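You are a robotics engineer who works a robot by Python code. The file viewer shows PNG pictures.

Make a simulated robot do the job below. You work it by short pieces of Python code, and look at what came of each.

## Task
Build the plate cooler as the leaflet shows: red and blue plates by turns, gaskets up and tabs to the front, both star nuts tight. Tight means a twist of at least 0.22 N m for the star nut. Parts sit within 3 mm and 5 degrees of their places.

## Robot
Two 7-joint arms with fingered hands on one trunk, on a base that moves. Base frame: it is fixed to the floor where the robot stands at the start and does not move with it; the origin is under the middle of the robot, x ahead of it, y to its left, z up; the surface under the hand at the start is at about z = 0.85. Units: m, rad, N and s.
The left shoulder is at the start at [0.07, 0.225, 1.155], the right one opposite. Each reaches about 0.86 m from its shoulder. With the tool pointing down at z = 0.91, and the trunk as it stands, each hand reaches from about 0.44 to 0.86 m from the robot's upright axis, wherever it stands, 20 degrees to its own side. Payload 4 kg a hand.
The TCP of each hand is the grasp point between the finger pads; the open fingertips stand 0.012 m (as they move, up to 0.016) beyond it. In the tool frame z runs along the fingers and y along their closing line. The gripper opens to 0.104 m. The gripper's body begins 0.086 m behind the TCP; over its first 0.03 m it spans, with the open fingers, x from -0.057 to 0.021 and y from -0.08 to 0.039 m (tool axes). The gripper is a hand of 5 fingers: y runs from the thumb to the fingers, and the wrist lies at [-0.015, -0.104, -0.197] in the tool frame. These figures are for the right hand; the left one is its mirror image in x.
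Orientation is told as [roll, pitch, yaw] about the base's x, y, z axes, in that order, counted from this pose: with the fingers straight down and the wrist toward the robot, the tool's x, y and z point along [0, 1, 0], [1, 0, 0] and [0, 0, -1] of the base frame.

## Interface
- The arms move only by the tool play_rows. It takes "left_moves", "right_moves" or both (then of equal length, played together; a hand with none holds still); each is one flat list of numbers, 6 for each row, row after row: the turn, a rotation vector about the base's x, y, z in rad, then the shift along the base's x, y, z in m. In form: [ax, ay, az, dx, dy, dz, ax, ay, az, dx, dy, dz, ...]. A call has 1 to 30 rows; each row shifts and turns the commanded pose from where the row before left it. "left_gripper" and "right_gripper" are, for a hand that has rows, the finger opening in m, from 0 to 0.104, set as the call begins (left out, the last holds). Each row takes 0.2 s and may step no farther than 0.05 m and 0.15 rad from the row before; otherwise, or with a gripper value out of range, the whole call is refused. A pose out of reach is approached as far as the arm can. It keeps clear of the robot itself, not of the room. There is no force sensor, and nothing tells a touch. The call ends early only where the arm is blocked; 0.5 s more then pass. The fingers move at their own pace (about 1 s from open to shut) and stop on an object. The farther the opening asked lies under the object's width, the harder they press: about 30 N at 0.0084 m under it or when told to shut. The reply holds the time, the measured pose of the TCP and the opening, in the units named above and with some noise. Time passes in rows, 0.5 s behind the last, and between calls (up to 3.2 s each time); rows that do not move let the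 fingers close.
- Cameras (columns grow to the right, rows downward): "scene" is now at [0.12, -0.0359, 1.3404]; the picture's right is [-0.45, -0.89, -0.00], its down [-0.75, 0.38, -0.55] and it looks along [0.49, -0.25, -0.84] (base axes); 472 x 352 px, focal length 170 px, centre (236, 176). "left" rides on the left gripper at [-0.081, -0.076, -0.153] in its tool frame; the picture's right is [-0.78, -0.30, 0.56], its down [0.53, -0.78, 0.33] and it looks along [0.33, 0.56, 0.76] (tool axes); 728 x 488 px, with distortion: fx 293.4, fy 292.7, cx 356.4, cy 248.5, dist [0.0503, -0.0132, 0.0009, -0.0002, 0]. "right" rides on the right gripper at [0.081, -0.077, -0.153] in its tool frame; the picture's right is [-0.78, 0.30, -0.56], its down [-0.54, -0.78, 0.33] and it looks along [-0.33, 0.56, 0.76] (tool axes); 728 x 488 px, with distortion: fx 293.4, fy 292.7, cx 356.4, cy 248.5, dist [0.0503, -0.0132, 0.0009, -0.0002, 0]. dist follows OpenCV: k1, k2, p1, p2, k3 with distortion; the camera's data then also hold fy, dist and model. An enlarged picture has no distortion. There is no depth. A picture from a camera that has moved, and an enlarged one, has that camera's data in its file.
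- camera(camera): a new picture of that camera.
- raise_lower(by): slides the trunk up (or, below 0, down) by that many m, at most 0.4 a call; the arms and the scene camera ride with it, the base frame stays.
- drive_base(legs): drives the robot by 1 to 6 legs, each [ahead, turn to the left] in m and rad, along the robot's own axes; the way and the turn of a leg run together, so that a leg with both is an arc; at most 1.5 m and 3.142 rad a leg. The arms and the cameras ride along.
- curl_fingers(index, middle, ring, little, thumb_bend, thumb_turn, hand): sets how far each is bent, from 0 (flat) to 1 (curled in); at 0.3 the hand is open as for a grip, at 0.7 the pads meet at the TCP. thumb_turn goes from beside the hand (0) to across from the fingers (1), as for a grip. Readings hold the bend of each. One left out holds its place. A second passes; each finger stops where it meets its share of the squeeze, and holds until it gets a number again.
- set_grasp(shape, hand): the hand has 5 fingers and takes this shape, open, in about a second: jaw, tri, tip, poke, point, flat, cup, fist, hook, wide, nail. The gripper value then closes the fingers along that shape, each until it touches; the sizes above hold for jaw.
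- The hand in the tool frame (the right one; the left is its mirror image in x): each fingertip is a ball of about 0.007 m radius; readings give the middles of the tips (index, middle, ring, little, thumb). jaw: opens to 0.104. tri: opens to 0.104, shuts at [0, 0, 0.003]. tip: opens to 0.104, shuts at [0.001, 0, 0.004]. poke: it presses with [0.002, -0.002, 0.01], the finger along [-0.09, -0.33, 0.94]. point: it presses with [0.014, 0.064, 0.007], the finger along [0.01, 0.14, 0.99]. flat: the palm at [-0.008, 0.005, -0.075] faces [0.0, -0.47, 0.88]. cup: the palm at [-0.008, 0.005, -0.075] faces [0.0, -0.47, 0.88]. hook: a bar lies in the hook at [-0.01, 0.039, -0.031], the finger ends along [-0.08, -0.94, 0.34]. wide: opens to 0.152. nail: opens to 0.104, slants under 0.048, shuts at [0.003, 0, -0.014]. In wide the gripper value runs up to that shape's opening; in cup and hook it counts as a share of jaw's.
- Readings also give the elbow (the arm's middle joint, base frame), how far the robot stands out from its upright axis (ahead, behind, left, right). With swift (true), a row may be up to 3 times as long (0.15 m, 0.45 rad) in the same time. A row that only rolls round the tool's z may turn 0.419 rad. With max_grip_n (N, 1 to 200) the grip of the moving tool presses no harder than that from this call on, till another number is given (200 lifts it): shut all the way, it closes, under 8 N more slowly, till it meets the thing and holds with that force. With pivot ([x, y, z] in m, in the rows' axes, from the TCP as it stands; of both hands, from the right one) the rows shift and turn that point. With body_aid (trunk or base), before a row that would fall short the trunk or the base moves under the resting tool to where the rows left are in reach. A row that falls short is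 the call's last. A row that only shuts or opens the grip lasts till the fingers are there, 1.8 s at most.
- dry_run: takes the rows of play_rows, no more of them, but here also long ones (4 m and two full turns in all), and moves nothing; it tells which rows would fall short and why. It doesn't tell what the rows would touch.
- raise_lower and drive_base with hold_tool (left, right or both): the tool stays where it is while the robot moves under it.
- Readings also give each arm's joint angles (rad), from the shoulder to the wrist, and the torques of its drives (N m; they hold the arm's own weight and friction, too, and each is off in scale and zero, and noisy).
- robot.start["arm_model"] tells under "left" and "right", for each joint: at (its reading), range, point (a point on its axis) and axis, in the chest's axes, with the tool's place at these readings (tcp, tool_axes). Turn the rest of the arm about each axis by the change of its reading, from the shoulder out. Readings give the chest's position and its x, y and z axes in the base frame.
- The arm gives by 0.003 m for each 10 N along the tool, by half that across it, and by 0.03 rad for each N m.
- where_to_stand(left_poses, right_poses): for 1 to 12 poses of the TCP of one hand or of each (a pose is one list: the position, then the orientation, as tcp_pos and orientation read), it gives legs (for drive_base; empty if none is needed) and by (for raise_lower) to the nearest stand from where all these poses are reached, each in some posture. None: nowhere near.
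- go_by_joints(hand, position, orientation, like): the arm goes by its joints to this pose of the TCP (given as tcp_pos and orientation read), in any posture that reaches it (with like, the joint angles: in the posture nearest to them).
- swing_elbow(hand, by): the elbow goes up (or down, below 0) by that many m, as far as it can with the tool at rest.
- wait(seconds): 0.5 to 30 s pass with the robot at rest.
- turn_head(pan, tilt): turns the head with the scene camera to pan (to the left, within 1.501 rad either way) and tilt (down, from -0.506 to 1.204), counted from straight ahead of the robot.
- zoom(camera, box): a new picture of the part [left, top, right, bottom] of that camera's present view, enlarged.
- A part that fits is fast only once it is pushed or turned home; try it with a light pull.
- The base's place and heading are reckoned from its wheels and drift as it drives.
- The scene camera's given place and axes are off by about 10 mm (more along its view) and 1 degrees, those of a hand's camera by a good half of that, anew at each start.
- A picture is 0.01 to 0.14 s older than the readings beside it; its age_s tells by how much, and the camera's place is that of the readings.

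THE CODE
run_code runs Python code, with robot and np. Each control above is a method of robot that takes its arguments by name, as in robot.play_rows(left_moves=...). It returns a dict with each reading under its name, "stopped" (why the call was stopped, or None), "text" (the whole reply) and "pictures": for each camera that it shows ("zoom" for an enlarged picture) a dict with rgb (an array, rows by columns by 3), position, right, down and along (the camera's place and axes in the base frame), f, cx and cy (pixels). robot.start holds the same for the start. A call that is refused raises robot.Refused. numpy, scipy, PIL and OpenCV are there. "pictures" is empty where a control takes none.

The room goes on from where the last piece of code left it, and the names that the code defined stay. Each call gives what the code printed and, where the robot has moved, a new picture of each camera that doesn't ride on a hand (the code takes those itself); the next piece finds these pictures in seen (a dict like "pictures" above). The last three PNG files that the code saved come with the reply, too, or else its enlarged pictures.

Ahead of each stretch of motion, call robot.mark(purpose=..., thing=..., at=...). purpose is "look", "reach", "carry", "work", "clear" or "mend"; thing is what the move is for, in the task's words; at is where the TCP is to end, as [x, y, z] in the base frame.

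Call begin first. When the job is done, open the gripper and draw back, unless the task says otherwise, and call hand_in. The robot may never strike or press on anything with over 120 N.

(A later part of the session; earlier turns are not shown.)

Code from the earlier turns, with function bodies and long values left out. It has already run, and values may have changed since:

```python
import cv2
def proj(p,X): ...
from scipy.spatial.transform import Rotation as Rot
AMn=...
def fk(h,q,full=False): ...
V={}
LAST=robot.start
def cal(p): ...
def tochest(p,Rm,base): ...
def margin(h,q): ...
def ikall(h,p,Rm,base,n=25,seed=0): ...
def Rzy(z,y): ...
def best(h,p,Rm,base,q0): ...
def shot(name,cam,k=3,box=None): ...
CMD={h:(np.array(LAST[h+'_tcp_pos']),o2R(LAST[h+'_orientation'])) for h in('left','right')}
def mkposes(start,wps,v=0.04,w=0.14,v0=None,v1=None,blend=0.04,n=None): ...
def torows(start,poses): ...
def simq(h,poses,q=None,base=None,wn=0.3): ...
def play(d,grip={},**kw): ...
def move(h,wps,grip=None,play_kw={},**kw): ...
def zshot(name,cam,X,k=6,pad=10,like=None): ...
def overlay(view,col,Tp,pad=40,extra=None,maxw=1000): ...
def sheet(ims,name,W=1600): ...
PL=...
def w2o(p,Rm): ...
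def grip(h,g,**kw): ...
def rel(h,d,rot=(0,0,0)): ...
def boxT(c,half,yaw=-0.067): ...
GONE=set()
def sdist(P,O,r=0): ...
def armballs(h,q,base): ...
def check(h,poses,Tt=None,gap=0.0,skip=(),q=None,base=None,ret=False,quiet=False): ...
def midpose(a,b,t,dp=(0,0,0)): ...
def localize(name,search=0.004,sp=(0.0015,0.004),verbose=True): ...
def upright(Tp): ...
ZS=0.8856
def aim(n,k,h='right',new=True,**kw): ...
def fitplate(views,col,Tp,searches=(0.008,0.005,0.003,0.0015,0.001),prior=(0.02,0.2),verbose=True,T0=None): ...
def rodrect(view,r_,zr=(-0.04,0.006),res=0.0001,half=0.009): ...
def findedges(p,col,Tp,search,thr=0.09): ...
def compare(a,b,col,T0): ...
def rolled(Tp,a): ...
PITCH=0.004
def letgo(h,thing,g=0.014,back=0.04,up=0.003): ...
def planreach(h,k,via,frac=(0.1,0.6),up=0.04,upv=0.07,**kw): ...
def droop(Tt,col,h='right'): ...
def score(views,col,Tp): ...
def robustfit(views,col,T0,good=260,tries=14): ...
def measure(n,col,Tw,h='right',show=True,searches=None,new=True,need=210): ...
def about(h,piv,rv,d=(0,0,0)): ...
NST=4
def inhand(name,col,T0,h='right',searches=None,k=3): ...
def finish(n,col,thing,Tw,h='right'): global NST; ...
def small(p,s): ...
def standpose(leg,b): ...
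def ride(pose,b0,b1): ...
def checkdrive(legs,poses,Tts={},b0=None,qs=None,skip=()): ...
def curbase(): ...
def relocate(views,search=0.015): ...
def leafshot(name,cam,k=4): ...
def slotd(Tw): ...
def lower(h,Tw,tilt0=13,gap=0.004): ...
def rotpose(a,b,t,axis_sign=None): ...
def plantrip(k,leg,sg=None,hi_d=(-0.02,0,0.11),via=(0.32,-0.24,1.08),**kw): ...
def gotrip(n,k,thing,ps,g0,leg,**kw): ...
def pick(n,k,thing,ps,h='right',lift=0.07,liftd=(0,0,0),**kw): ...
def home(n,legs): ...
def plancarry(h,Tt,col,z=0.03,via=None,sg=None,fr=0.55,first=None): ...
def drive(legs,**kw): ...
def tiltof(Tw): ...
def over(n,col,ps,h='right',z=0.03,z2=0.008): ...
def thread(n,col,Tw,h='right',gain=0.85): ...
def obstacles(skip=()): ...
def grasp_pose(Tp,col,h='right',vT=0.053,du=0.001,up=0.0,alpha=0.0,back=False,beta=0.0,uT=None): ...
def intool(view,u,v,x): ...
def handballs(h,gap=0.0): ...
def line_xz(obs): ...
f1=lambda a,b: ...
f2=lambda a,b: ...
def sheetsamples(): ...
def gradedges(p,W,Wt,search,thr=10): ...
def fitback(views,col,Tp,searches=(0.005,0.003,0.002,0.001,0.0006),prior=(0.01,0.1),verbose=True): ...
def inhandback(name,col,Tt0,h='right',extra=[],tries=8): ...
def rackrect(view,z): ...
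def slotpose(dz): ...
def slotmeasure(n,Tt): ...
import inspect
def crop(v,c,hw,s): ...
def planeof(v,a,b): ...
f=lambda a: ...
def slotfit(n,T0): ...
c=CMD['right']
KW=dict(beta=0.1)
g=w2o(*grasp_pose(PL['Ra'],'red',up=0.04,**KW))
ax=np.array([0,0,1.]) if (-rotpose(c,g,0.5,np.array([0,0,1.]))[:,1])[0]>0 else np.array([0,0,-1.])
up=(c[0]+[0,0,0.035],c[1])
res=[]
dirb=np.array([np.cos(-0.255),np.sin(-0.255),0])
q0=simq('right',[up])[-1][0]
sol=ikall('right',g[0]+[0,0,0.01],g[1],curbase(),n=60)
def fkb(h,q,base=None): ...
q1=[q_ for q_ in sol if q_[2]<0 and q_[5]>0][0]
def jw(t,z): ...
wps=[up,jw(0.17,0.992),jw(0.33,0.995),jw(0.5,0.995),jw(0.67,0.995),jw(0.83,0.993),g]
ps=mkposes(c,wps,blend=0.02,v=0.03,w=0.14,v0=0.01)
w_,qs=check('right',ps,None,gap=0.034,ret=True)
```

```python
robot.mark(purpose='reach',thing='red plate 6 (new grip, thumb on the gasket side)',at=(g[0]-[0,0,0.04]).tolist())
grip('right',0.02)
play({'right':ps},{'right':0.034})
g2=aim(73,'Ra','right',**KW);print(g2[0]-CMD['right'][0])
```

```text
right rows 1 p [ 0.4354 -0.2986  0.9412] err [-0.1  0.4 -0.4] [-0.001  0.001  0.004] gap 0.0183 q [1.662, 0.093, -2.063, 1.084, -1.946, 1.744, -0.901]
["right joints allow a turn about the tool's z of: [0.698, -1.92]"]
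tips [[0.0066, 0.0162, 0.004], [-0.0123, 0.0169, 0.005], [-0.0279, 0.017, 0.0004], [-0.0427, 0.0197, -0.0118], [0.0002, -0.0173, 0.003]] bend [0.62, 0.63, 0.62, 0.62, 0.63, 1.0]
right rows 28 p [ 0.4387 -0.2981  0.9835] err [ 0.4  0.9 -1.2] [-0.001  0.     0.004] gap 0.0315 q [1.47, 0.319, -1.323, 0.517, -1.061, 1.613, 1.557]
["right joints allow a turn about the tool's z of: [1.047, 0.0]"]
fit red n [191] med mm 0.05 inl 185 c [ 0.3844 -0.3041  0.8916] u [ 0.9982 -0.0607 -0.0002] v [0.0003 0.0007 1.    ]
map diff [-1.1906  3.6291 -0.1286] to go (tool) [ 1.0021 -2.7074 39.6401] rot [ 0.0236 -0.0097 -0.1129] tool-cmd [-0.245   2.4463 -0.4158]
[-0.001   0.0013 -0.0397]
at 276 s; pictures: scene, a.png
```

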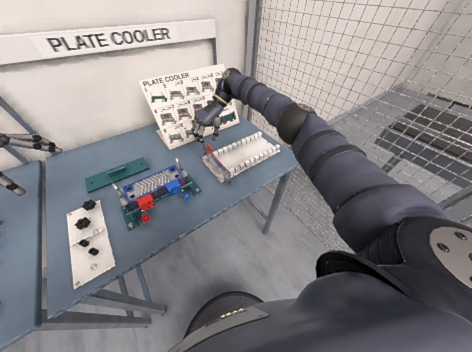

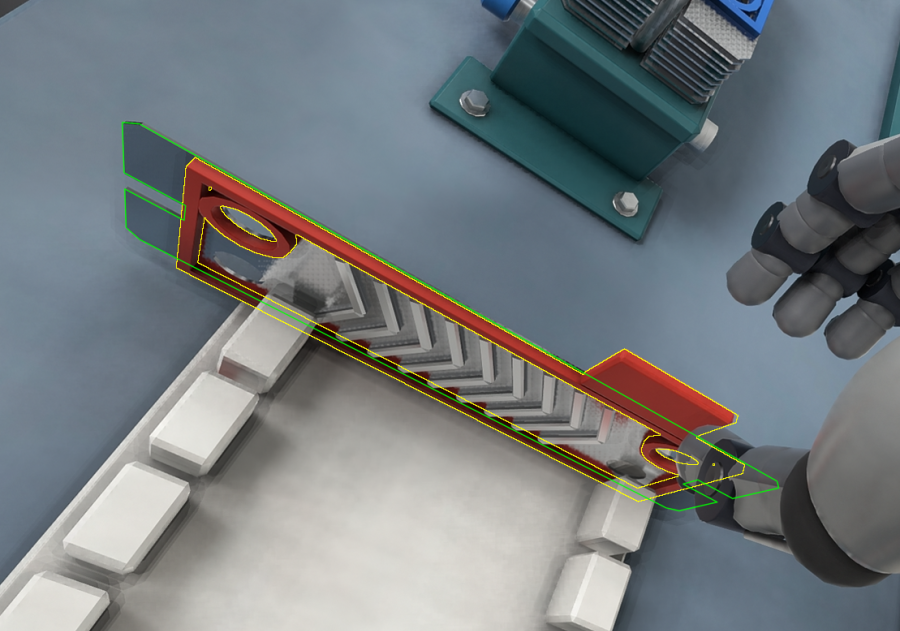

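```python
h='right';k='Ra';col='red'
move(h,[(g2[0]+[0,0,0.02],g2[1]),g2],v=0.02,blend=0.01)
grip(h,0.0);GONE.add(k)
robot.mark(purpose='carry',thing='red plate 6',at=[0.342,-0.019,0.94+NST*PITCH])
move(h,[rel(h,[0,0,0.03]),rel(h,[-0.015,0.003,0.07])],v=0.035,v0=0.008,v1=0.025,blend=0.01)
Tp=upright(PL[k]);gp=grasp_pose(Tp,col,h,**KW)
Tt,Tw=inhand('r73b',col,(gp[1].T@Tp[0],gp[1].T@(Tp[1]-gp[0])),h)
sheet([overlay('r73b',col,Tw,100,maxw=800)],'a.png')
ps=plancarry('right',Tt,col,via=(0.35,-0.22,1.14),sg=None,fr=0.6)
```

```text
right rows 3 p [ 0.4376 -0.2971  0.944 ] err [ 0.3  0.6 -1. ] [-0.001  0.002  0.   ] gap 0.0315 q [1.41, 0.298, -1.33, 0.475, -1.068, 1.576, 1.496]
["right joints allow a turn about the tool's z of: [1.047, 0.0]"]
right rows 1 p [ 0.4376 -0.2971  0.9442] err [ 0.3  0.6 -0.8] [-0.001  0.002  0.   ] gap 0.0 q [1.41, 0.298, -1.33, 0.476, -1.068, 1.576, 1.497]
["right joints allow a turn about the tool's z of: [1.047, 0.0]"]
tips [[0.0052, 0.0056, 0.005], [-0.0109, 0.0075, 0.0044], [-0.0289, 0.0, 0.0], [-0.0428, 0.0032, -0.012], [-0.0004, -0.0081, 0.0035]] bend [0.67, 0.7, 0.71, 0.71, 0.7, 1.0]
right rows 4 p [ 0.4235 -0.2953  1.0137] err [ 1.2 -0.6 -1.3] [-0.003  0.001  0.001] gap 0.0 q [1.489, 0.417, -1.311, 0.719, -1.049, 1.595, 1.677]
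["right joints allow a turn about the tool's z of: [1.047, -0.175]"]
inliers 207 TCP in plate [46.7437 52.656   4.4871] rot [ 8.88 -2.6   0.49]
rows 18 near: [('plate', 'rodL', 28, 17), ('plate', 'rodR', 35, 17), ('plate', 'rack', 40, 0), ('hand', 'rodL', 49, 17)]
  ik err max 0.0000 margin 0.33 q end [ 1.89 -0.07 -1.9   1.94 -2.18  1.43  1.96]
every row is in reach
at 280 s; pictures: scene, a.png
```

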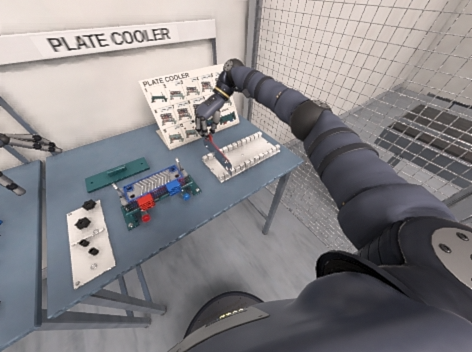

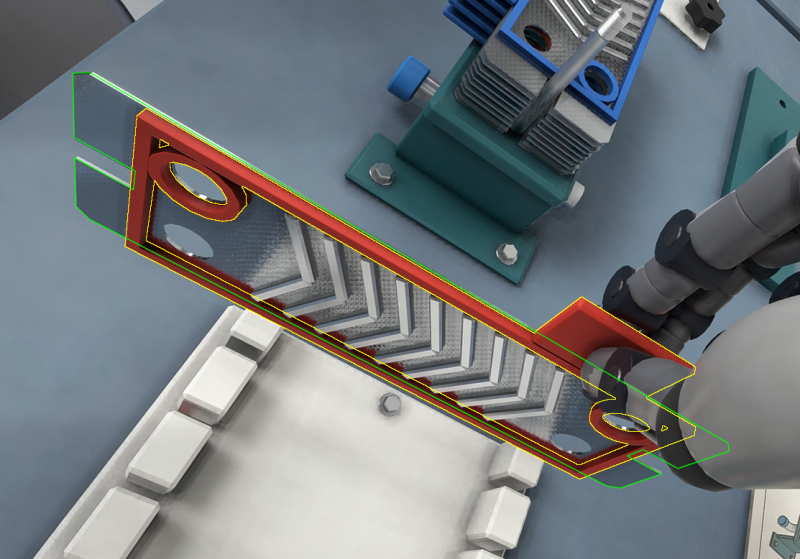

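```python
Tw=over(74,'red',ps,z2=0.009)
```

```text
right rows 18 p [ 0.3454 -0.0063  1.0419] err [ 0.  -0.2 -0.4] [-0.004  0.001  0.004] gap 0.0 q [1.723, -0.028, -1.777, 1.943, -2.285, 1.574, 1.848]
["right joints allow a turn about the tool's z of: [0.873, -0.873]"]
r74 marks 23 near ['cvHR'] med px 0.15 d [-1.5 -0.8  0.4  2.1 -2.7  0.9]
l74 marks 72 near ['cvHR', 'bLR'] med px 0.08 d [-2.4  0.6  0.9 -0.7  1.  -0.3]
inliers 366 L du -2.70 dv -1.72 dz 29.1 | R du -2.84 dv 0.37 dz 27.1 | tilt deg 0.5
TCP in plate [47.6803 52.1596  3.5935] rot [ 6.05 -1.85  3.51]
right rows 2 p [ 0.3447 -0.0033  1.0227] err [0.5 0.5 0.2] [ 0.002 -0.003  0.004] gap 0.0 q [1.623, -0.031, -1.777, 1.934, -2.379, 1.611, 1.824]
["right joints allow a turn about the tool's z of: [0.873, -0.873]"]
r74b marks 22 near [] med px 0.14 d [-0.6 -0.3  0.4  0.6 -1.5  0.1]
l74b marks 72 near ['cvHR', 'bLR'] med px 0.08 d [-2.3  0.7  0.1 -0.3  0.6 -0.2]
inliers 378 L du 2.23 dv 1.02 dz 11.2 | R du 2.08 dv 1.01 dz 8.5 | tilt deg 0.4
TCP in plate [47.2061 52.0672  3.3853] rot [ 5.88 -1.99  3.93]
at 285 s; pictures: scene, a.png
```

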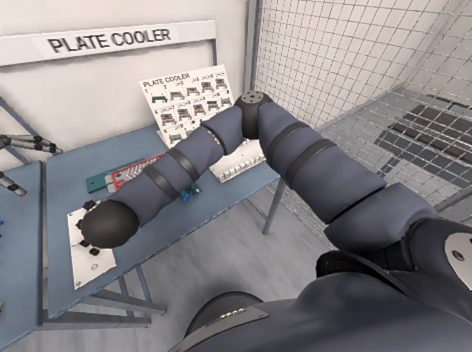

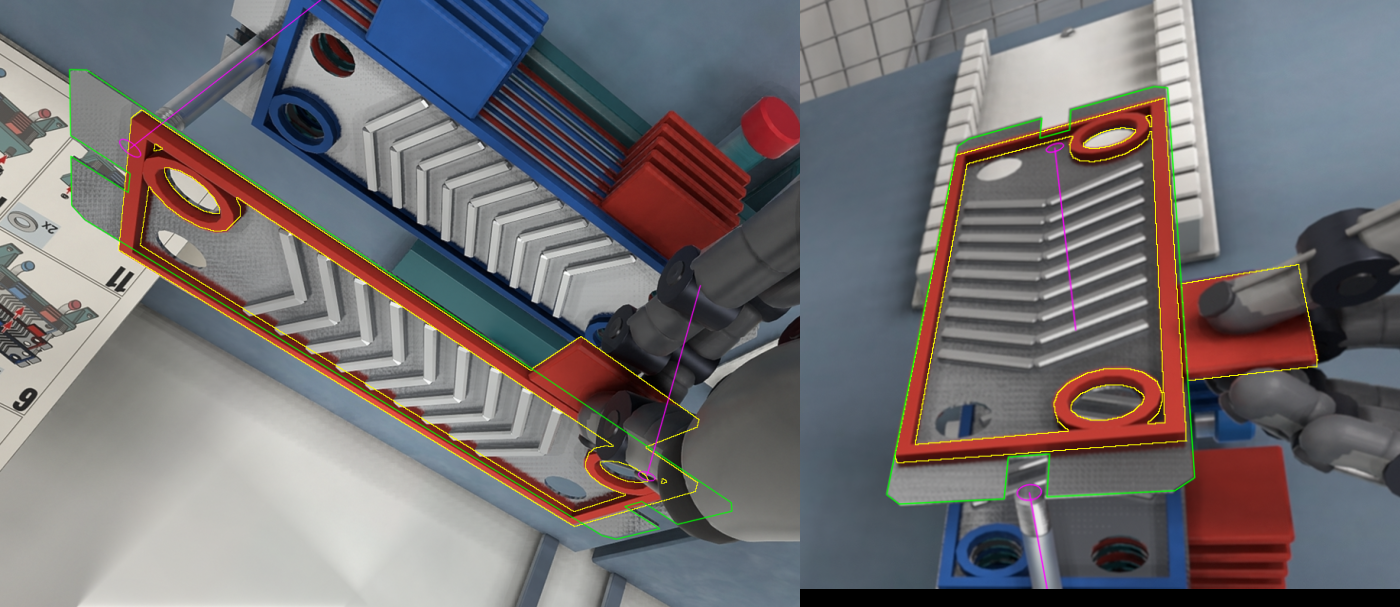

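```python
Tw=thread(75,'red',Tw,gain=0.75)
```

```text
right rows 5 p [ 0.3451 -0.0049  0.9977] err [ 0.2  0.5 -0.2] [-0.001  0.002  0.002] gap 0.0 q [1.543, -0.026, -1.785, 1.918, -2.452, 1.63, 1.794]
["right joints allow a turn about the tool's z of: [0.873, -0.873]"]
r75 marks 18 near [] med px 0.12 d [-0.9 -0.7  0.7  2.3 -1.2  0.9]
l75 marks 73 near ['cvHR', 'bLR', 'rk2'] med px 0.08 d [-2.2  0.6  0.5 -0.3  0.8 -0.2]
inliers 387 L du -0.51 dv -0.42 dz -16.6 | R du -0.61 dv -0.53 dz -11.9 | tilt deg 1.5
TCP in plate [47.7656 52.5296  3.3381] rot [ 4.88 -1.88  2.53]
at 287 s; pictures: scene, a.png
```

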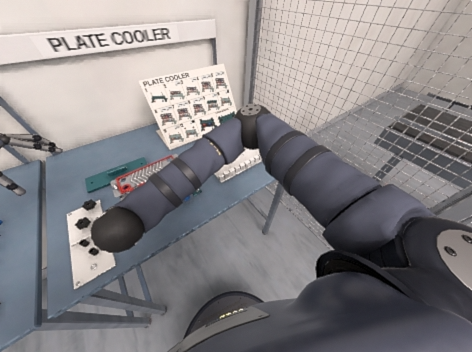

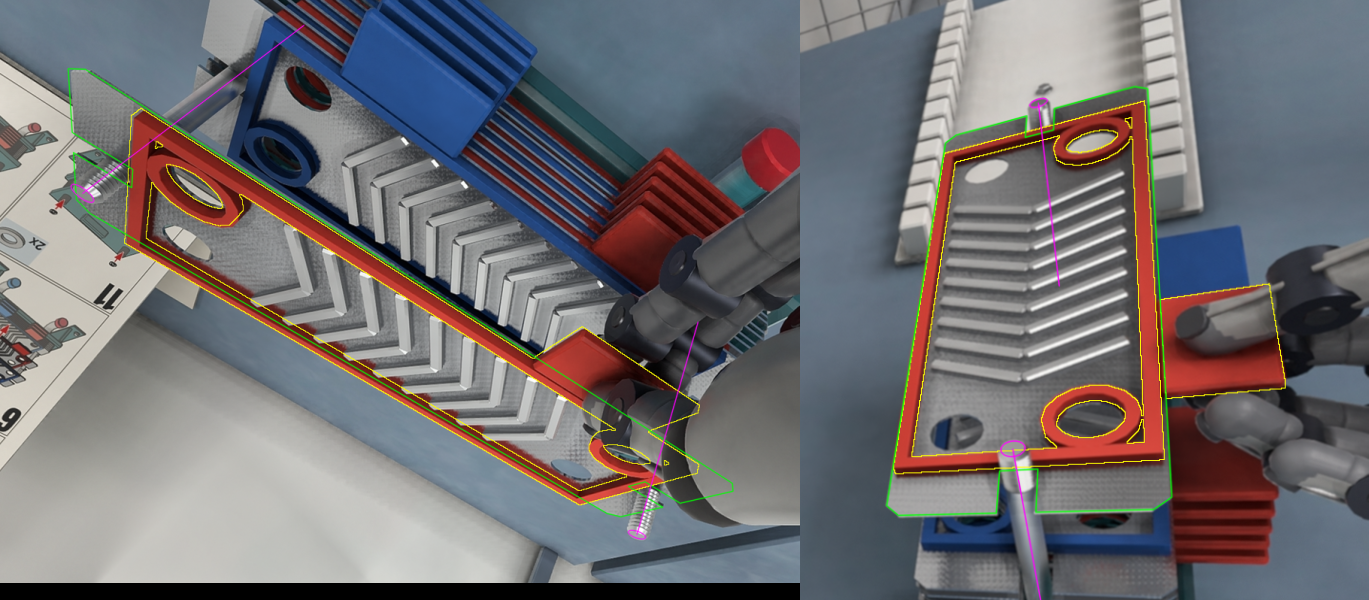

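```python
finish(76,'red','red plate 6',Tw);print(NST)
```

```text
tilt 13.0 clear 0.005138790770529389 every row is in reach
right rows 5 p [ 0.3463 -0.0038  0.9824] err [-0.3  1.2 -0. ] [0.001 0.003 0.006] gap 0.0 q [1.518, -0.002, -1.698, 1.843, -2.262, 1.573, 1.672]
["right joints allow a turn about the tool's z of: [1.222, -1.047]"]
right rows 1 p [ 0.3489 -0.003   0.9834] err [2.3 2.  1. ] [-0.    -0.001  0.006] gap 0.0137 q [1.518, -0.002, -1.698, 1.841, -2.264, 1.571, 1.67]
["right joints allow a turn about the tool's z of: [1.222, -1.047]"]
tips [[0.0056, 0.0142, 0.0047], [-0.0112, 0.0121, 0.0035], [-0.0282, 0.013, 0.0001], [-0.0428, 0.0149, -0.0122], [0.0014, -0.0139, 0.0027]] bend [0.65, 0.67, 0.66, 0.65, 0.65, 1.0]
right rows 3 p [ 0.3072 -0.0013  0.9823] err [ 0.5  1.9 -0.1] [-0.001 -0.001  0.007] gap 0.0128 q [1.51, -0.009, -1.702, 1.967, -2.269, 1.656, 1.772]
["right joints allow a turn about the tool's z of: [1.047, -0.873]"]
l76 marks 15 near ['bLR', 'rk2'] med px 0.12 d [-1.5  1.   0.4  0.3  0.1 -0.2]
fit red n [284] med mm 0.11 inl 248 c [ 0.3934 -0.0652  0.9549] u [ 0.0709  0.9975 -0.0035] v [-0.9975  0.0709 -0.0009]
L du 2.80 dv 0.02 dz -53.2 | R du 2.65 dv 1.09 dz -52.8 | tilt deg -0.1
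z over base mm 40.61556947962064
11
at 290 s; pictures: scene, b.png
```

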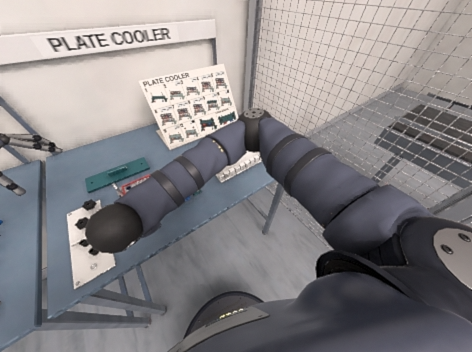

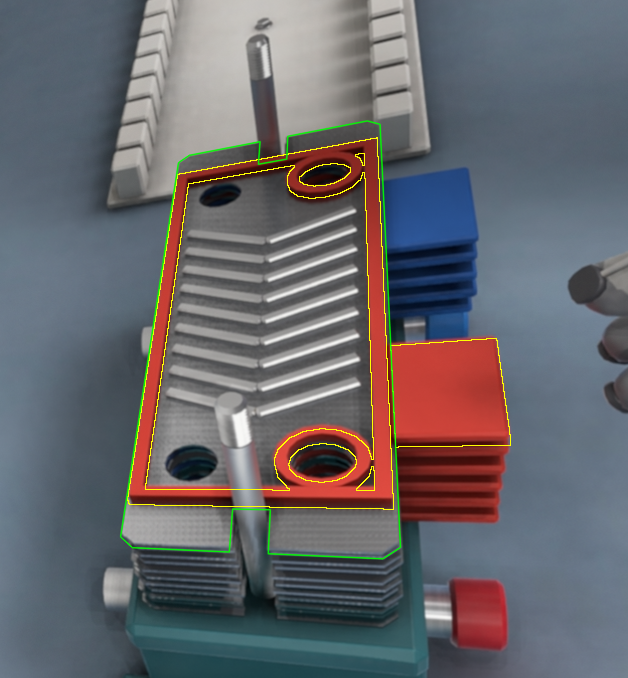

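```python
X=np.array([[0.867,-0.34,0.90],[0.867,-0.388,0.94]])
L=[]
for n_,p in V.items():
    try:
        q=cal(p);uv=proj(q,X);H_,W_=p['rgb'].shape[:2];d=(X[0]-q['position'])
        if (d@q['along'])>0 and (uv>0).all() and (uv[:,0]<W_).all() and (uv[:,1]<H_).all():
            L.append((q['position'][0],n_,np.round(q['position'],3),round(p['f']/np.linalg.norm(d)/1000,2)))
    except Exception as e:pass
L.sort(key=lambda t:-t[0])
for l in L[:15]:print(l[1:])
print(PL['Bf'],ZS)
```

```text
('r51w', array([0.629, 0.038, 1.225]), np.float64(1.61))
('l0', array([ 0.431, -0.175,  1.287]), np.float64(1.47))
('l74', array([0.382, 0.212, 1.211]), np.float64(1.11))
('l75', array([0.381, 0.213, 1.211]), np.float64(1.11))
('l74b', array([0.381, 0.213, 1.211]), np.float64(1.11))
('l66', array([0.381, 0.212, 1.211]), np.float64(1.11))
('l40', array([0.381, 0.222, 1.21 ]), np.float64(1.1))
('l41', array([0.379, 0.223, 1.211]), np.float64(1.1))
('l41b', array([0.379, 0.223, 1.211]), np.float64(1.1))
('l42', array([0.378, 0.223, 1.211]), np.float64(1.1))
('l47', array([0.378, 0.228, 1.211]), np.float64(1.09))
('l49', array([0.378, 0.229, 1.211]), np.float64(1.09))
('l48b', array([0.378, 0.229, 1.211]), np.float64(1.09))
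('l48', array([0.378, 0.229, 1.211]), np.float64(1.09))
('l60', array([0.376, 0.225, 1.211]), np.float64(1.09))
(array([[-0.0616,  0.    , -0.9981],
       [-0.9981,  0.    ,  0.0616],
       [ 0.    ,  1.    ,  0.    ]]), array([ 0.8664, -0.433 ,  0.8856])) 0.8856
at 290 s; pictures: none, as the robot has not moved
```

```python
def cropw(v,X,pad=80,maxw=900,lines=None,s=None):
    p=cal(V[v]);im=p['rgb'].copy();uv=proj(p,np.array(X))
    for ln in (lines or []):
        q=proj(p,np.array(ln));cv2.polylines(im,[np.round(q*16).astype(np.int32)],False,(255,0,255),1,cv2.LINE_AA,4)
    a=np.maximum(uv.min(0)-pad,0).astype(int);b=(uv.max(0)+pad).astype(int);im=im[a[1]:b[1],a[0]:b[0]]
    s=s or maxw/max(im.shape[:2]);print(v,'origin',a,'scale',round(s,4))
    return cv2.resize(im,None,fx=s,fy=s,interpolation=cv2.INTER_AREA if s<1 else cv2.INTER_CUBIC)
XB=[[0.867,-0.32,0.85],[0.86,-0.54,0.95],[0.78,-0.22,1.11],[0.64,-0.21,0.85],[0.92,-0.22,0.85]]
print([n_ for n_ in V if n_.endswith('w') or 'Bf' in n_ or 'bf' in n_])
sheet([cropw('r51w',XB,60,1000),cropw('l74',XB,60,800)],'a.png',1900)
```

```text
['l6w', 'r51w', 'l51w', 'l57w']
r51w origin [956 723] scale 1.3004
l74 origin [  0 232] scale 1.7937
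at 290 s; pictures: a.png
```

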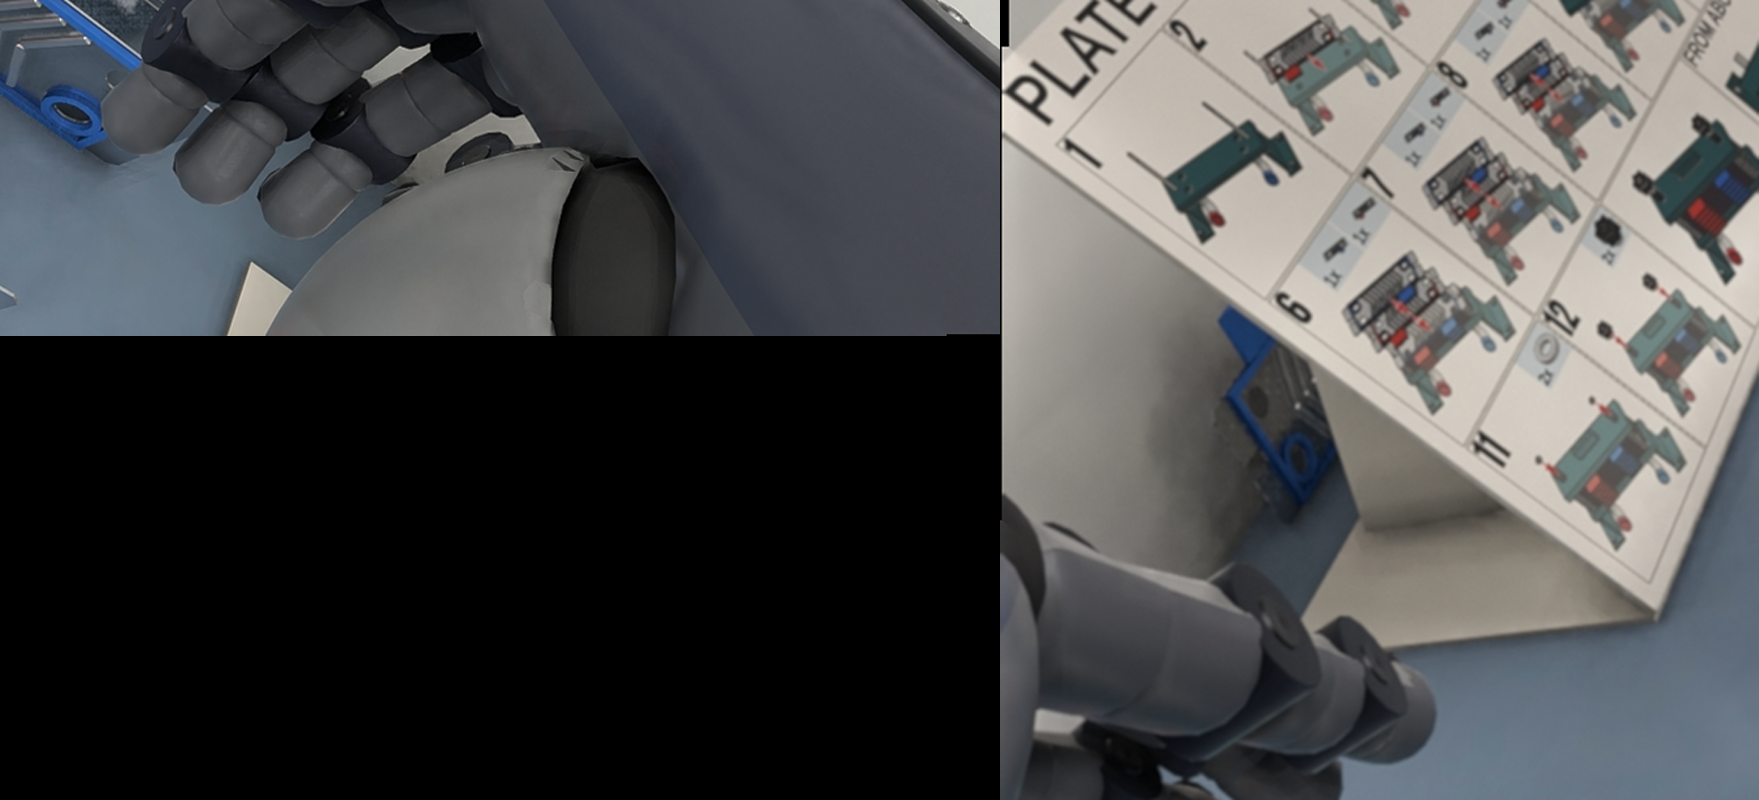

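```python
shot('l77','left',3,[0,0,728,488]);localize('l77')
shot('r77','right',1,[0,0,728,488]) 
sheet([small(V['l77'],0.55),V['r77']['rgb']],'a.png',2000)
zshot('l77z','left',np.array([[0.867,-0.32,0.85],[0.86,-0.41,0.95],[0.64,-0.21,0.85],[0.82,-0.22,0.85]]),6,like='l77')
sheet([V['l77z']['rgb']],'b.png')
```

```text
l77 marks 74 near ['cvHR', 'bLF', 'bLR', 'rk2'] med px 0.09 d [-2.1  0.5 -0.1 -0.8  1.  -0.2]
at 290 s; pictures: a.png, b.png
```

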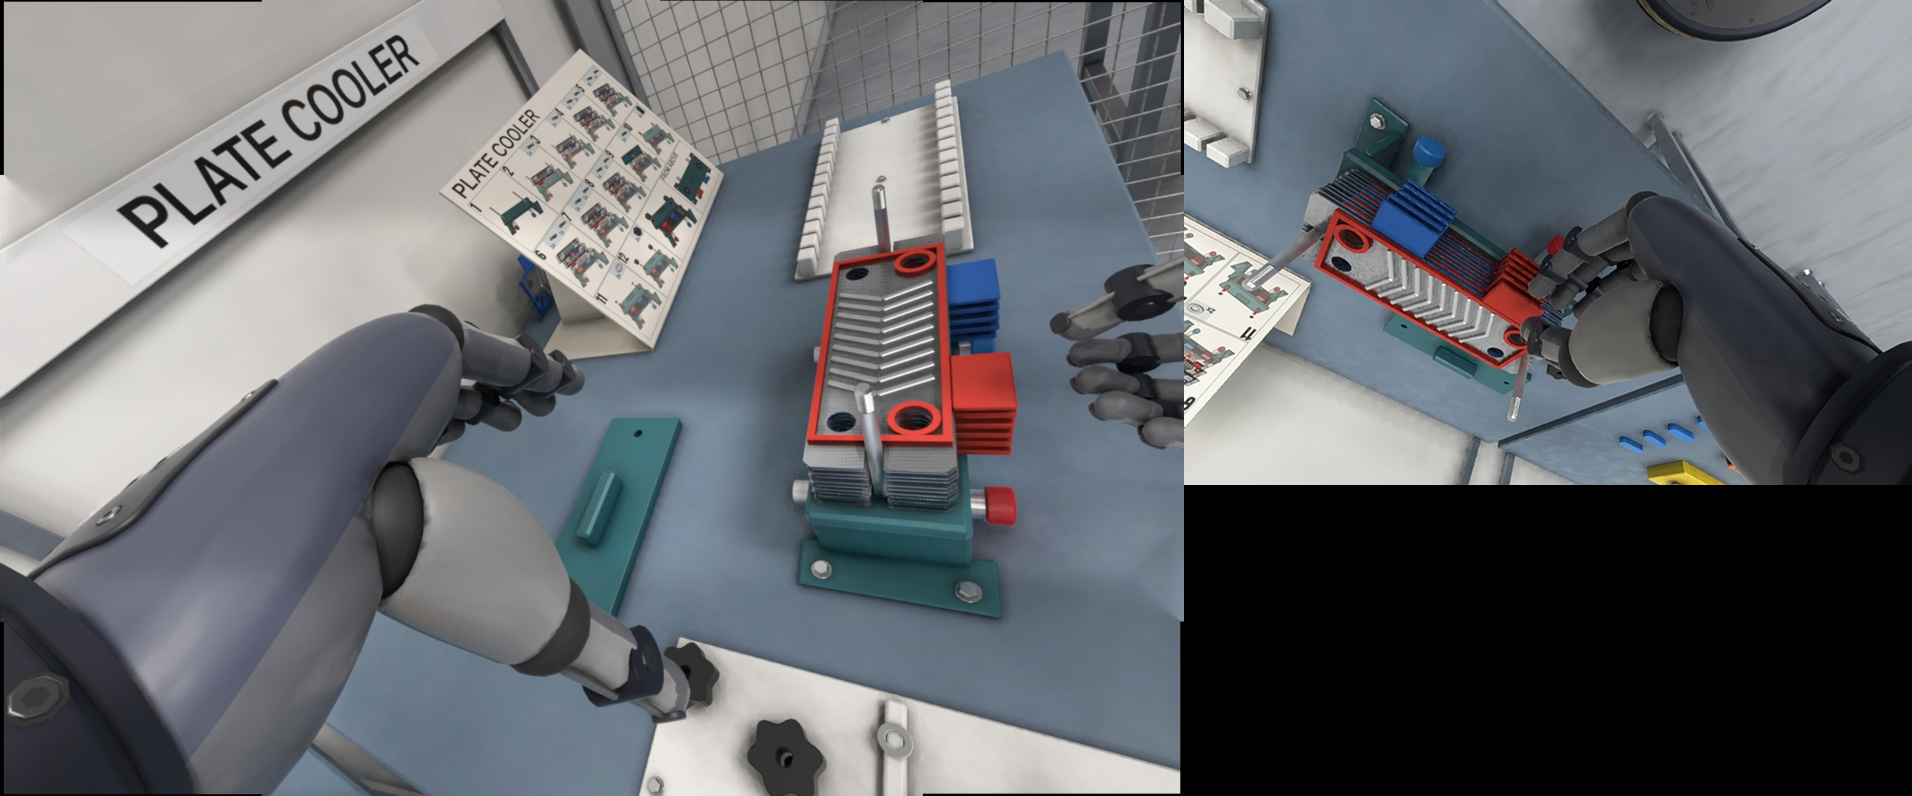

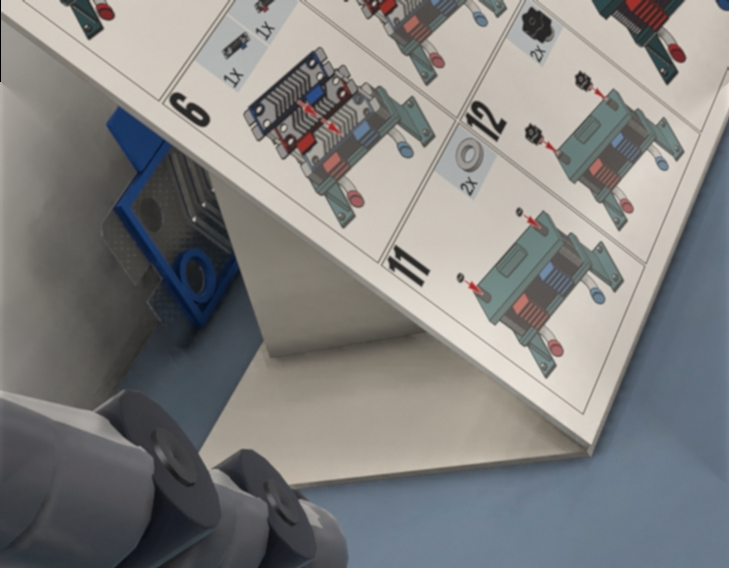

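```python
_obst2=obstacles
def obstacles(skip=()):
    O=_obst2(skip);Rz=Rot.from_rotvec([0,0,-0.067]).as_matrix()
    a=np.array([0.811,-0.305,0.853]);b=np.array([0.774,-0.3025,0.983]);e2=(b-a)/np.linalg.norm(b-a);e1=Rz[:,1];e1=e1-e2*(e1@e2);e1/=np.linalg.norm(e1);e3=np.cross(e1,e2)
    O['rib']=(np.stack([e1,e2,e3],1),a+e2*0.1-e3*0.03,np.array([.003,.1,.03]))
    O['foot']=boxT([0.718,-0.43,0.8515],[.095,.212,.002])
    if 'cover' not in GONE:O['cover']=boxT([0.624,0.02,0.856],[.04,.11,.006]);O['covh']=boxT([0.624,0.02,0.872],[.008,.035,.012])
    O['tray']=boxT([0.41,0.19,0.865],[.13,.06,.015])
    return {k:v for k,v in O.items() if k not in skip}
O=obstacles();print(O['rib'][0][:,2])
def boxlines(B):
    Rm,c,hf=B;C=np.array([[i,j,k] for i in(-1,1) for j in(-1,1) for k in(-1,1)])*hf@Rm.T+c
    return [C[[a,b]] for a in range(8) for b in range(a+1,8) if bin(a^b).count('1')==1]
ln=boxlines(O['rib'])+boxlines(O['foot'])+boxlines(O['leaf'])+boxlines(O['Bf'])+boxlines(O['cover'])+boxlines(O['covh'])
sheet([cropw('l77',[[0.9,-0.32,0.85],[0.78,-0.22,1.11],[0.6,0.1,0.85],[0.6,-0.6,0.85]],40,1100,ln)],'a.png')
def endgrasp(Tp,alpha,beta,uT=-0.096,vT=0.022):
    Rm,t=Tp;u,v,w=Rm.T;z=-v*np.cos(alpha)+u*np.sin(alpha)
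    Rt=Rzy(z,-w)@Rot.from_rotvec([-beta,0,0]).as_matrix()
    return t+u*uT+v*vT+w*0.0005,Rt
for be in(-0.15,0.15):
    p,Rm=endgrasp(PL['Bf'],1.3,be);print(be,'wrist',p+Rm@[0.015,-0.104,-0.197])
```

```text
[ 0.9595 -0.0644  0.2743]
l77 origin [767 294] scale 1.2941
-0.15 wrist [ 0.8113 -0.1263  0.9494]
0.15 wrist [ 0.7507 -0.1526  0.9411]
at 290 s; pictures: a.png
```

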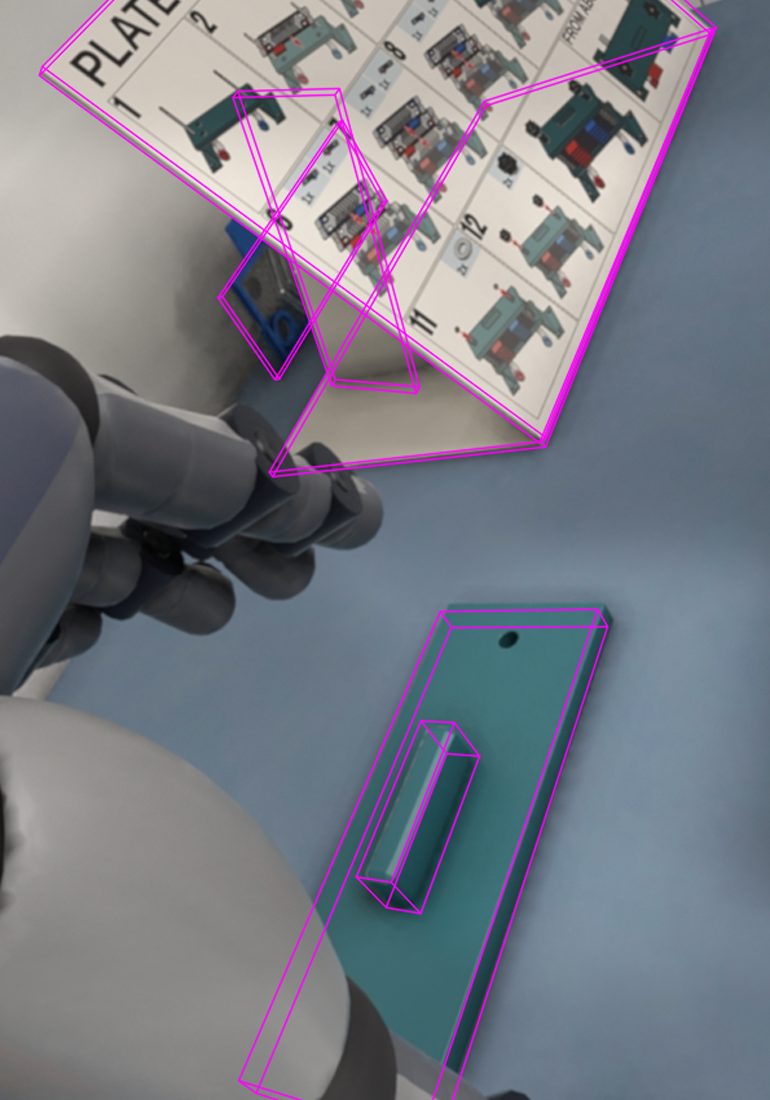

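```python
O=obstacles(('Bf','Bft'))
for al in(60,70,75,80):
    for be in(0.05,0.15,0.25):
        p,Rm=endgrasp(PL['Bf'],np.radians(al),be);B=handballs('left',0.018);P=B[:,:3]@Rm.T+p
        d=sdist(P,O,B[:,3]);print(al,be,[(k,round(v*1e3)) for k,v in sorted(d.items(),key=lambda kv:kv[1])[:5]])
b0=curbase();res=[]
p,Rm=w2o(*endgrasp(PL['Bf'],np.radians(72),0.15))
for d in(0.12,0.15,0.18,0.21):
    for a in(-0.2,-0.4,-0.6,-0.8,-1.0):
        b1=standpose([(d,a)],b0)
        q,e=best('left',p,Rm,b1,np.array([1.3,0.5,0.0,0.8,1.0,-0.5,0.0]))
        A=armballs('left',q,b1);dd=sdist(A[:,:3],O,A[:,3])
        print(d,a,np.round(b1,3),'e %.3f'%e,np.round(q,2),[(k,round(v*1e3)) for k,v in sorted(dd.items(),key=lambda kv:kv[1])[:2]])
```

```text
60 0.05 [('leaf', -12), ('wall', 1), ('table', 19), ('rib', 28), ('foot', 56)]
60 0.15 [('leaf', -23), ('wall', 4), ('table', 20), ('rib', 22), ('foot', 53)]
60 0.25 [('leaf', -29), ('wall', 8), ('rib', 15), ('table', 20), ('foot', 50)]
70 0.05 [('wall', 1), ('leaf', 2), ('table', 14), ('rib', 27), ('foot', 37)]
70 0.15 [('leaf', -13), ('wall', 4), ('table', 14), ('rib', 22), ('foot', 33)]
70 0.25 [('leaf', -25), ('wall', 8), ('rib', 15), ('table', 15), ('foot', 31)]
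75 0.05 [('wall', 1), ('table', 12), ('leaf', 13), ('rib', 27), ('foot', 27)]
75 0.15 [('leaf', -3), ('wall', 4), ('table', 12), ('rib', 21), ('foot', 23)]
75 0.25 [('leaf', -19), ('wall', 8), ('table', 12), ('rib', 14), ('foot', 22)]
80 0.05 [('wall', 1), ('table', 10), ('foot', 17), ('leaf', 25), ('rib', 26)]
80 0.15 [('wall', 4), ('leaf', 9), ('table', 10), ('foot', 13), ('rib', 20)]
80 0.25 [('leaf', -8), ('wall', 8), ('table', 10), ('foot', 12), ('rib', 14)]
0.12 -0.2 [-0.041 -0.02  -0.461  1.196] e 0.105 [ 1.11 -0.02 -0.11  0.25  1.61 -0.25 -0.23] [('rodL', -1), ('stack', 41)]
0.12 -0.4 [-0.047 -0.031 -0.661  1.196] e 0.053 [ 1.1   0.22  0.31  0.21  1.39 -0.35 -0.34] [('rodL', 13), ('leaf', 42)]
0.12 -0.6 [-0.053 -0.041 -0.861  1.196] e 0.044 [ 1.1   0.46  0.37  0.08  1.65 -0.48 -0.57] [('leaf', 19), ('rodL', 46)]
0.12 -0.8 [-0.061 -0.05  -1.061  1.196] e 0.008 [ 0.87  0.68  0.63  0.28  1.42 -0.56 -0.35] [('stack', 34), ('rodL', 43)]
0.12 -1.0 [-0.07  -0.057 -1.261  1.196] e 0.001 [ 0.74  0.94  0.95  0.12  1.43 -0.65 -0.49] [('leaf', 39), ('table', 49)]
0.15 -0.2 [-0.013 -0.031 -0.461  1.196] e 0.077 [ 1.17 -0.03  0.07  0.1   1.75 -0.3  -0.56] [('rodL', 23), ('leaf', 26)]
0.15 -0.4 [-0.02  -0.044 -0.661  1.196] e 0.027 [ 1.09  0.23  0.39  0.19  1.4  -0.4  -0.42] [('rodL', 23), ('leaf', 40)]
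0.15 -0.6 [-0.028 -0.057 -0.861  1.196] e 0.000 [ 1.02  0.47  0.54  0.19  1.41 -0.51 -0.46] [('rodL', 36), ('leaf', 46)]
0.15 -0.8 [-0.038 -0.068 -1.061  1.196] e 0.000 [ 0.66  0.63  0.61  0.59  1.37 -0.58 -0.09] [('stack', -11), ('rodL', 26)]
0.15 -1.0 [-0.049 -0.077 -1.261  1.196] e 0.000 [ 0.41  0.78  0.92  0.62  1.4  -0.67 -0.1 ] [('stack', -16), ('rodR', 10)]
0.18 -0.2 [ 0.015 -0.042 -0.461  1.196] e 0.060 [ 1.08 -0.03  0.05  0.25  1.58 -0.32 -0.36] [('rodL', 12), ('leaf', 16)]
0.18 -0.4 [ 0.007 -0.058 -0.661  1.196] e 0.001 [ 1.1   0.25  0.44  0.12  1.47 -0.44 -0.55] [('rodL', 34), ('leaf', 47)]
0.18 -0.6 [-0.003 -0.072 -0.861  1.196] e 0.000 [ 0.71  0.45  0.32  0.7   1.32 -0.49  0.07] [('stack', -20), ('rodL', -7)]
0.18 -0.8 [-0.015 -0.086 -1.061  1.196] e 0.000 [ 0.47  0.61  0.58  0.84  1.34 -0.57  0.13] [('stack', -35), ('base', -6)]
0.18 -1.0 [-0.028 -0.097 -1.261  1.196] e 0.000 [ 0.25  0.72  0.95  0.84  1.39 -0.67  0.05] [('stack', -39), ('base', -6)]
0.21 -0.2 [ 0.043 -0.052 -0.461  1.196] e 0.011 [ 1.09  0.01  0.16  0.2   1.56 -0.35 -0.45] [('rodL', 19), ('leaf', 44)]
0.21 -0.4 [ 0.033 -0.071 -0.661  1.196] e 0.000 [ 0.79  0.28  0.03  0.7   1.31 -0.39  0.15] [('rodL', -26), ('stack', -12)]
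0.21 -0.6 [ 0.022 -0.088 -0.861  1.196] e 0.000 [ 0.55  0.47  0.27  0.94  1.23 -0.48  0.31] [('stack', -29), ('rodL', -16)]
0.21 -0.8 [ 0.008 -0.104 -1.061  1.196] e 0.000 [ 0.31  0.59  0.59  1.03  1.31 -0.56  0.27] [('stack', -35), ('base', -24)]
0.21 -1.0 [-0.008 -0.117 -1.261  1.196] e 0.000 [ 0.12  0.66  0.99  1.    1.38 -0.68  0.15] [('stack', -42), ('base', -24)]
at 290 s; pictures: none, as the robot has not moved
```

```python
AL=np.radians(82);BE=0.12
def bfpath(T,al=AL,be=BE):
    g=endgrasp(T,al,be);u=T[0][:,0];w=T[0][:,2]
    pre=(g[0]-u*0.04,g[1]);pre2=(g[0]-u*0.12+w*0.012+[0,0,0.012],g[1])
    ent=(g[0]-u*0.27+w*0.08+[0,0,0.07],Rot.from_rotvec([0,0,0.15]).as_matrix()@g[1])
    return [w2o(*x) for x in(ent,pre2,pre,g)]
def holdsim(h,pose,leg,b0,q):
    for t in np.linspace(0,1,15):
        b=standpose([(leg[0]*t,leg[1]*t)],b0);q,e=simq(h,[pose],q,b)[0]
    return q,e
W=bfpath(PL['Bf']);print([np.round(x[0],3) for x in W])
for leg in[(0.18,-0.6),(0.18,-0.8),(0.21,-0.6),(0.21,-0.8),(0.21,-1.0),(0.17,-1.0)]:
    b1=standpose([leg],b0);q,e=holdsim('left',CMD['left'],leg,b0,np.array(LAST['left_joint angles']))
    print(leg,np.round(b1,3),np.round(q,2),e)
    ps=mkposes(CMD['left'],W,blend=0.06)
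    w_,qs=check('left',ps,None,gap=0.018,skip=('Bf','Bft'),q=q,base=b1,ret=True)
    print('   elbow',np.round(armballs('left',qs[-1][0],b1)[0,:3],3))
```

```text
[array([ 0.81 , -0.042,  0.978]), array([ 0.872, -0.194,  0.92 ]), array([ 0.881, -0.275,  0.908]), array([ 0.879, -0.315,  0.908])]
(0.18, -0.6) [-0.003 -0.072 -0.861  1.196] [ 2.55  2.56 -1.29  2.03  1.95 -1.98 -0.38] 0.002914711480213786
rows 21 near: [('arm', 'tray', -5, 20), ('hand', 'wall', 3, 20), ('hand', 'table', 9, 19), ('hand', 'foot', 10, 20), ('hand', 'leaf', 18, 20), ('hand', 'rib', 22, 20), ('arm', 'table', 24, 20), ('arm', 'stack', 44, 20), ('arm', 'base', 47, 20)]
  ik err max 0.2545 margin 0.00 q end [ 2.88  2.54 -2.53  1.77  1.28 -0.51  0.85]
   elbow [0.326 0.189 0.935]
(0.18, -0.8) [-0.015 -0.086 -1.061  1.196] [ 2.28  2.56 -1.07  1.77  1.96 -1.98 -0.51] 0.050478105597791395
rows 21 near: [('arm', 'stack', -11, 20), ('arm', 'rodL', -8, 16), ('arm', 'base', -4, 7), ('arm', 'tray', 2, 4), ('hand', 'wall', 3, 20), ('hand', 'table', 9, 19), ('hand', 'foot', 10, 20), ('hand', 'leaf', 18, 20), ('arm', 'tabs1', 20, 7)]
  ik err max 0.1311 margin 0.00 q end [ 2.96  2.45 -2.51  1.42  1.58 -0.41  0.54]
   elbow [0.392 0.096 0.95 ]
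(0.21, -0.6) [ 0.022 -0.088 -0.861  1.196] [ 2.4   2.55 -1.24  2.    2.04 -1.93 -0.41] 0.026071300057452843
rows 21 near: [('arm', 'tray', -8, 19), ('hand', 'wall', 3, 20), ('hand', 'table', 9, 19), ('hand', 'foot', 10, 20), ('hand', 'leaf', 18, 20), ('arm', 'table', 22, 19), ('hand', 'rib', 22, 20), ('arm', 'covh', 34, 18), ('arm', 'base', 37, 19)]
  ik err max 0.2176 margin 0.01 q end [ 2.91  2.55 -2.56  1.65  1.57 -0.5   0.54]
   elbow [0.355 0.167 0.932]
(0.21, -0.8) [ 0.008 -0.104 -1.061  1.196] [ 2.2   2.56 -1.05  1.72  2.01 -1.97 -0.54] 0.07627115565774974
rows 21 near: [('arm', 'rodL', -17, 19), ('arm', 'stack', -8, 7), ('hand', 'wall', 3, 20), ('arm', 'base', 5, 7), ('arm', 'tray', 6, 4), ('hand', 'table', 9, 19), ('hand', 'foot', 10, 20), ('hand', 'leaf', 18, 20), ('arm', 'covh', 21, 14)]
  ik err max 0.1141 margin 0.00 q end [ 2.88  2.42 -2.53  1.45  1.63 -0.37  0.55]
   elbow [0.414 0.098 0.961]
(0.21, -1.0) [-0.008 -0.117 -1.261  1.196] [ 1.85  2.52 -1.06  1.01  2.01 -1.96 -0.99] 0.15059477028799215
rows 21 near: [('arm', 'stack', -81, 11), ('arm', 'rodL', -55, 13), ('arm', 'base', -41, 12), ('arm', 'tabs1', -35, 8), ('arm', 'capR', 1, 8), ('hand', 'wall', 3, 20), ('hand', 'table', 9, 19), ('hand', 'foot', 10, 20), ('arm', 'tabs-1', 11, 12)]
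  ik err max 0.1325 margin 0.00 q end [ 2.97  2.28 -2.56  0.92  2.52 -0.43 -0.29]
   elbow [ 0.468 -0.017  0.99 ]
(0.17, -1.0) [-0.035 -0.09  -1.261  1.196] [ 1.98  2.56 -1.03  1.31  1.96 -1.89 -0.78] 0.11889632144739136
rows 21 near: [('arm', 'stack', -62, 10), ('arm', 'rodL', -45, 14), ('arm', 'base', -37, 9), ('arm', 'tabs1', -31, 9), ('arm', 'capR', -5, 9), ('hand', 'wall', 3, 20), ('hand', 'table', 9, 19), ('hand', 'foot', 10, 20), ('hand', 'leaf', 18, 20)]
  ik err max 0.1009 margin 0.00 q end [ 2.95  2.26 -2.57  0.99  2.39 -0.35 -0.13]
   elbow [0.443 0.012 0.995]
at 290 s; pictures: none, as the robot has not moved
```

```python
def tryleg(leg,E=(0.58,-0.10,1.10),show=True):
    b0=curbase();b1=standpose([leg],b0);W=bfpath(PL['Bf'])
    E1=(np.array(E),midpose(ride(CMD['left'],b0,b1),W[0],0.75)[1]);P0=ride(E1,b1,b0)
    ps0=mkposes(CMD['left'],[P0]);print(leg,np.round(b1,3),'P0',np.round(P0[0],3))
    q=check('left',ps0,None,gap=0.018)
    ent=(W[0][0]+[-0.02,-0.035,0.01],W[0][1])
    ps=mkposes(E1,[ent]+W[1:],blend=0.06)
    w_,qs=check('left',ps,None,gap=0.018,skip=('Bf','Bft'),q=q,base=b1,ret=True)
    print('   elbow',np.round(armballs('left',qs[-1][0],b1)[0,:3],3));return ps0,ps,qs,b1
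for leg in[(0.18,-0.6),(0.21,-0.45),(0.21,-0.6),(0.2,-0.8)]:tryleg(leg)
```

```text
(0.18, -0.6) [-0.003 -0.072 -0.861  1.196] P0 [0.344 0.328 1.1  ]
rows 13 near: []
  ik err max 0.0000 margin 0.07 q end [ 1.93  2.3  -2.01  2.28  2.09 -0.17  0.32]
rows 15 near: [('hand', 'wall', 3, 14), ('hand', 'table', 9, 13), ('hand', 'foot', 10, 14), ('hand', 'leaf', 18, 14), ('hand', 'rib', 22, 14), ('arm', 'tray', 31, 14)]
  ik err max 0.2660 margin 0.04 q end [ 2.79  2.39 -2.52  1.79  1.3  -0.48  0.99]
   elbow [0.347 0.223 0.971]
(0.21, -0.45) [ 0.031 -0.075 -0.711  1.196] P0 [0.352 0.239 1.1  ]
rows 12 near: []
  ik err max 0.0000 margin 0.05 q end [ 1.44  2.01 -1.77  2.39  2.1   0.21  0.43]
rows 15 near: [('hand', 'wall', 3, 14), ('hand', 'table', 9, 13), ('hand', 'foot', 10, 14), ('arm', 'table', 18, 13), ('hand', 'leaf', 18, 14), ('hand', 'rib', 22, 14), ('arm', 'rodL', 41, 14)]
  ik err max 0.0000 margin 0.19 q end [ 1.05  0.64 -1.49  0.6   1.08  0.41  1.87]
   elbow [0.531 0.029 1.06 ]
(0.21, -0.6) [ 0.022 -0.088 -0.861  1.196] P0 [0.314 0.327 1.1  ]
rows 13 near: []
  ik err max 0.0000 margin 0.08 q end [ 1.93  2.42 -1.99  2.34  2.12 -0.24  0.27]
rows 15 near: [('arm', 'tray', -4, 14), ('hand', 'wall', 3, 14), ('hand', 'table', 9, 13), ('hand', 'foot', 10, 14), ('hand', 'leaf', 18, 14), ('hand', 'rib', 22, 14), ('arm', 'table', 26, 14), ('arm', 'covh', 46, 14), ('arm', 'stack', 47, 13)]
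  ik err max 0.2327 margin 0.02 q end [ 2.87  2.54 -2.51  1.68  1.58 -0.53  0.56]
   elbow [0.35  0.176 0.936]
(0.2, -0.8) [ 0.    -0.098 -1.061  1.196] P0 [0.252 0.436 1.1  ]
rows 14 near: []
  ik err max 0.0322 margin 0.02 q end [ 1.76  2.54 -1.83  2.13  2.81 -0.42 -0.35]
rows 15 near: [('arm', 'rodL', -5, 13), ('hand', 'wall', 3, 14), ('arm', 'stack', 7, 14), ('hand', 'table', 9, 13), ('hand', 'foot', 10, 14), ('hand', 'leaf', 18, 14), ('arm', 'base', 21, 14), ('hand', 'rib', 22, 14), ('arm', 'covh', 27, 8)]
  ik err max 0.1237 margin 0.01 q end [ 2.85  2.38 -2.54  1.46  1.63 -0.34  0.6 ]
   elbow [0.413 0.111 0.971]
at 290 s; pictures: none, as the robot has not moved
```

```python
X=np.array([[-0.1,0.0,0.83]]);L=[]
for n_,p in V.items():
    try:
        q=cal(p);uv=proj(q,X);H_,W_=p['rgb'].shape[:2];d=(X[0]-q['position']);c_=d@q['along']/np.linalg.norm(d)
        if c_>0.3 and (uv>-0.2*W_).all() and (uv[:,0]<1.2*W_).all() and (uv[:,1]<1.2*H_).all():L.append((c_,n_,np.round(q['position'],3),np.round(uv[0]/[W_,H_],2)))
    except Exception as e:pass
L.sort(key=lambda t:-t[0])
for l in L[:12]:print(l)
sheet([small(V[l[1]],600/V[l[1]]['rgb'].shape[1]) for l in L[:6]],'a.png',1800)
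```

```text
(np.float64(0.9310569036435433), 'r11', array([ 0.342, -0.35 ,  1.126]), array([0.93, 0.29]))
(np.float64(0.9270337852329533), 'r12', array([ 0.338, -0.351,  1.124]), array([0.98, 0.35]))
(np.float64(0.8561149188922264), 'r24', array([ 0.322, -0.591,  1.126]), array([1.07, 0.44]))
(np.float64(0.852656883314665), 'r24b', array([ 0.324, -0.595,  1.126]), array([1.12, 0.49]))
(np.float64(0.7793411456001874), 's1', array([-0.056, -0.037,  1.379]), array([0.73, 1.19]))
at 290 s; pictures: a.png
```

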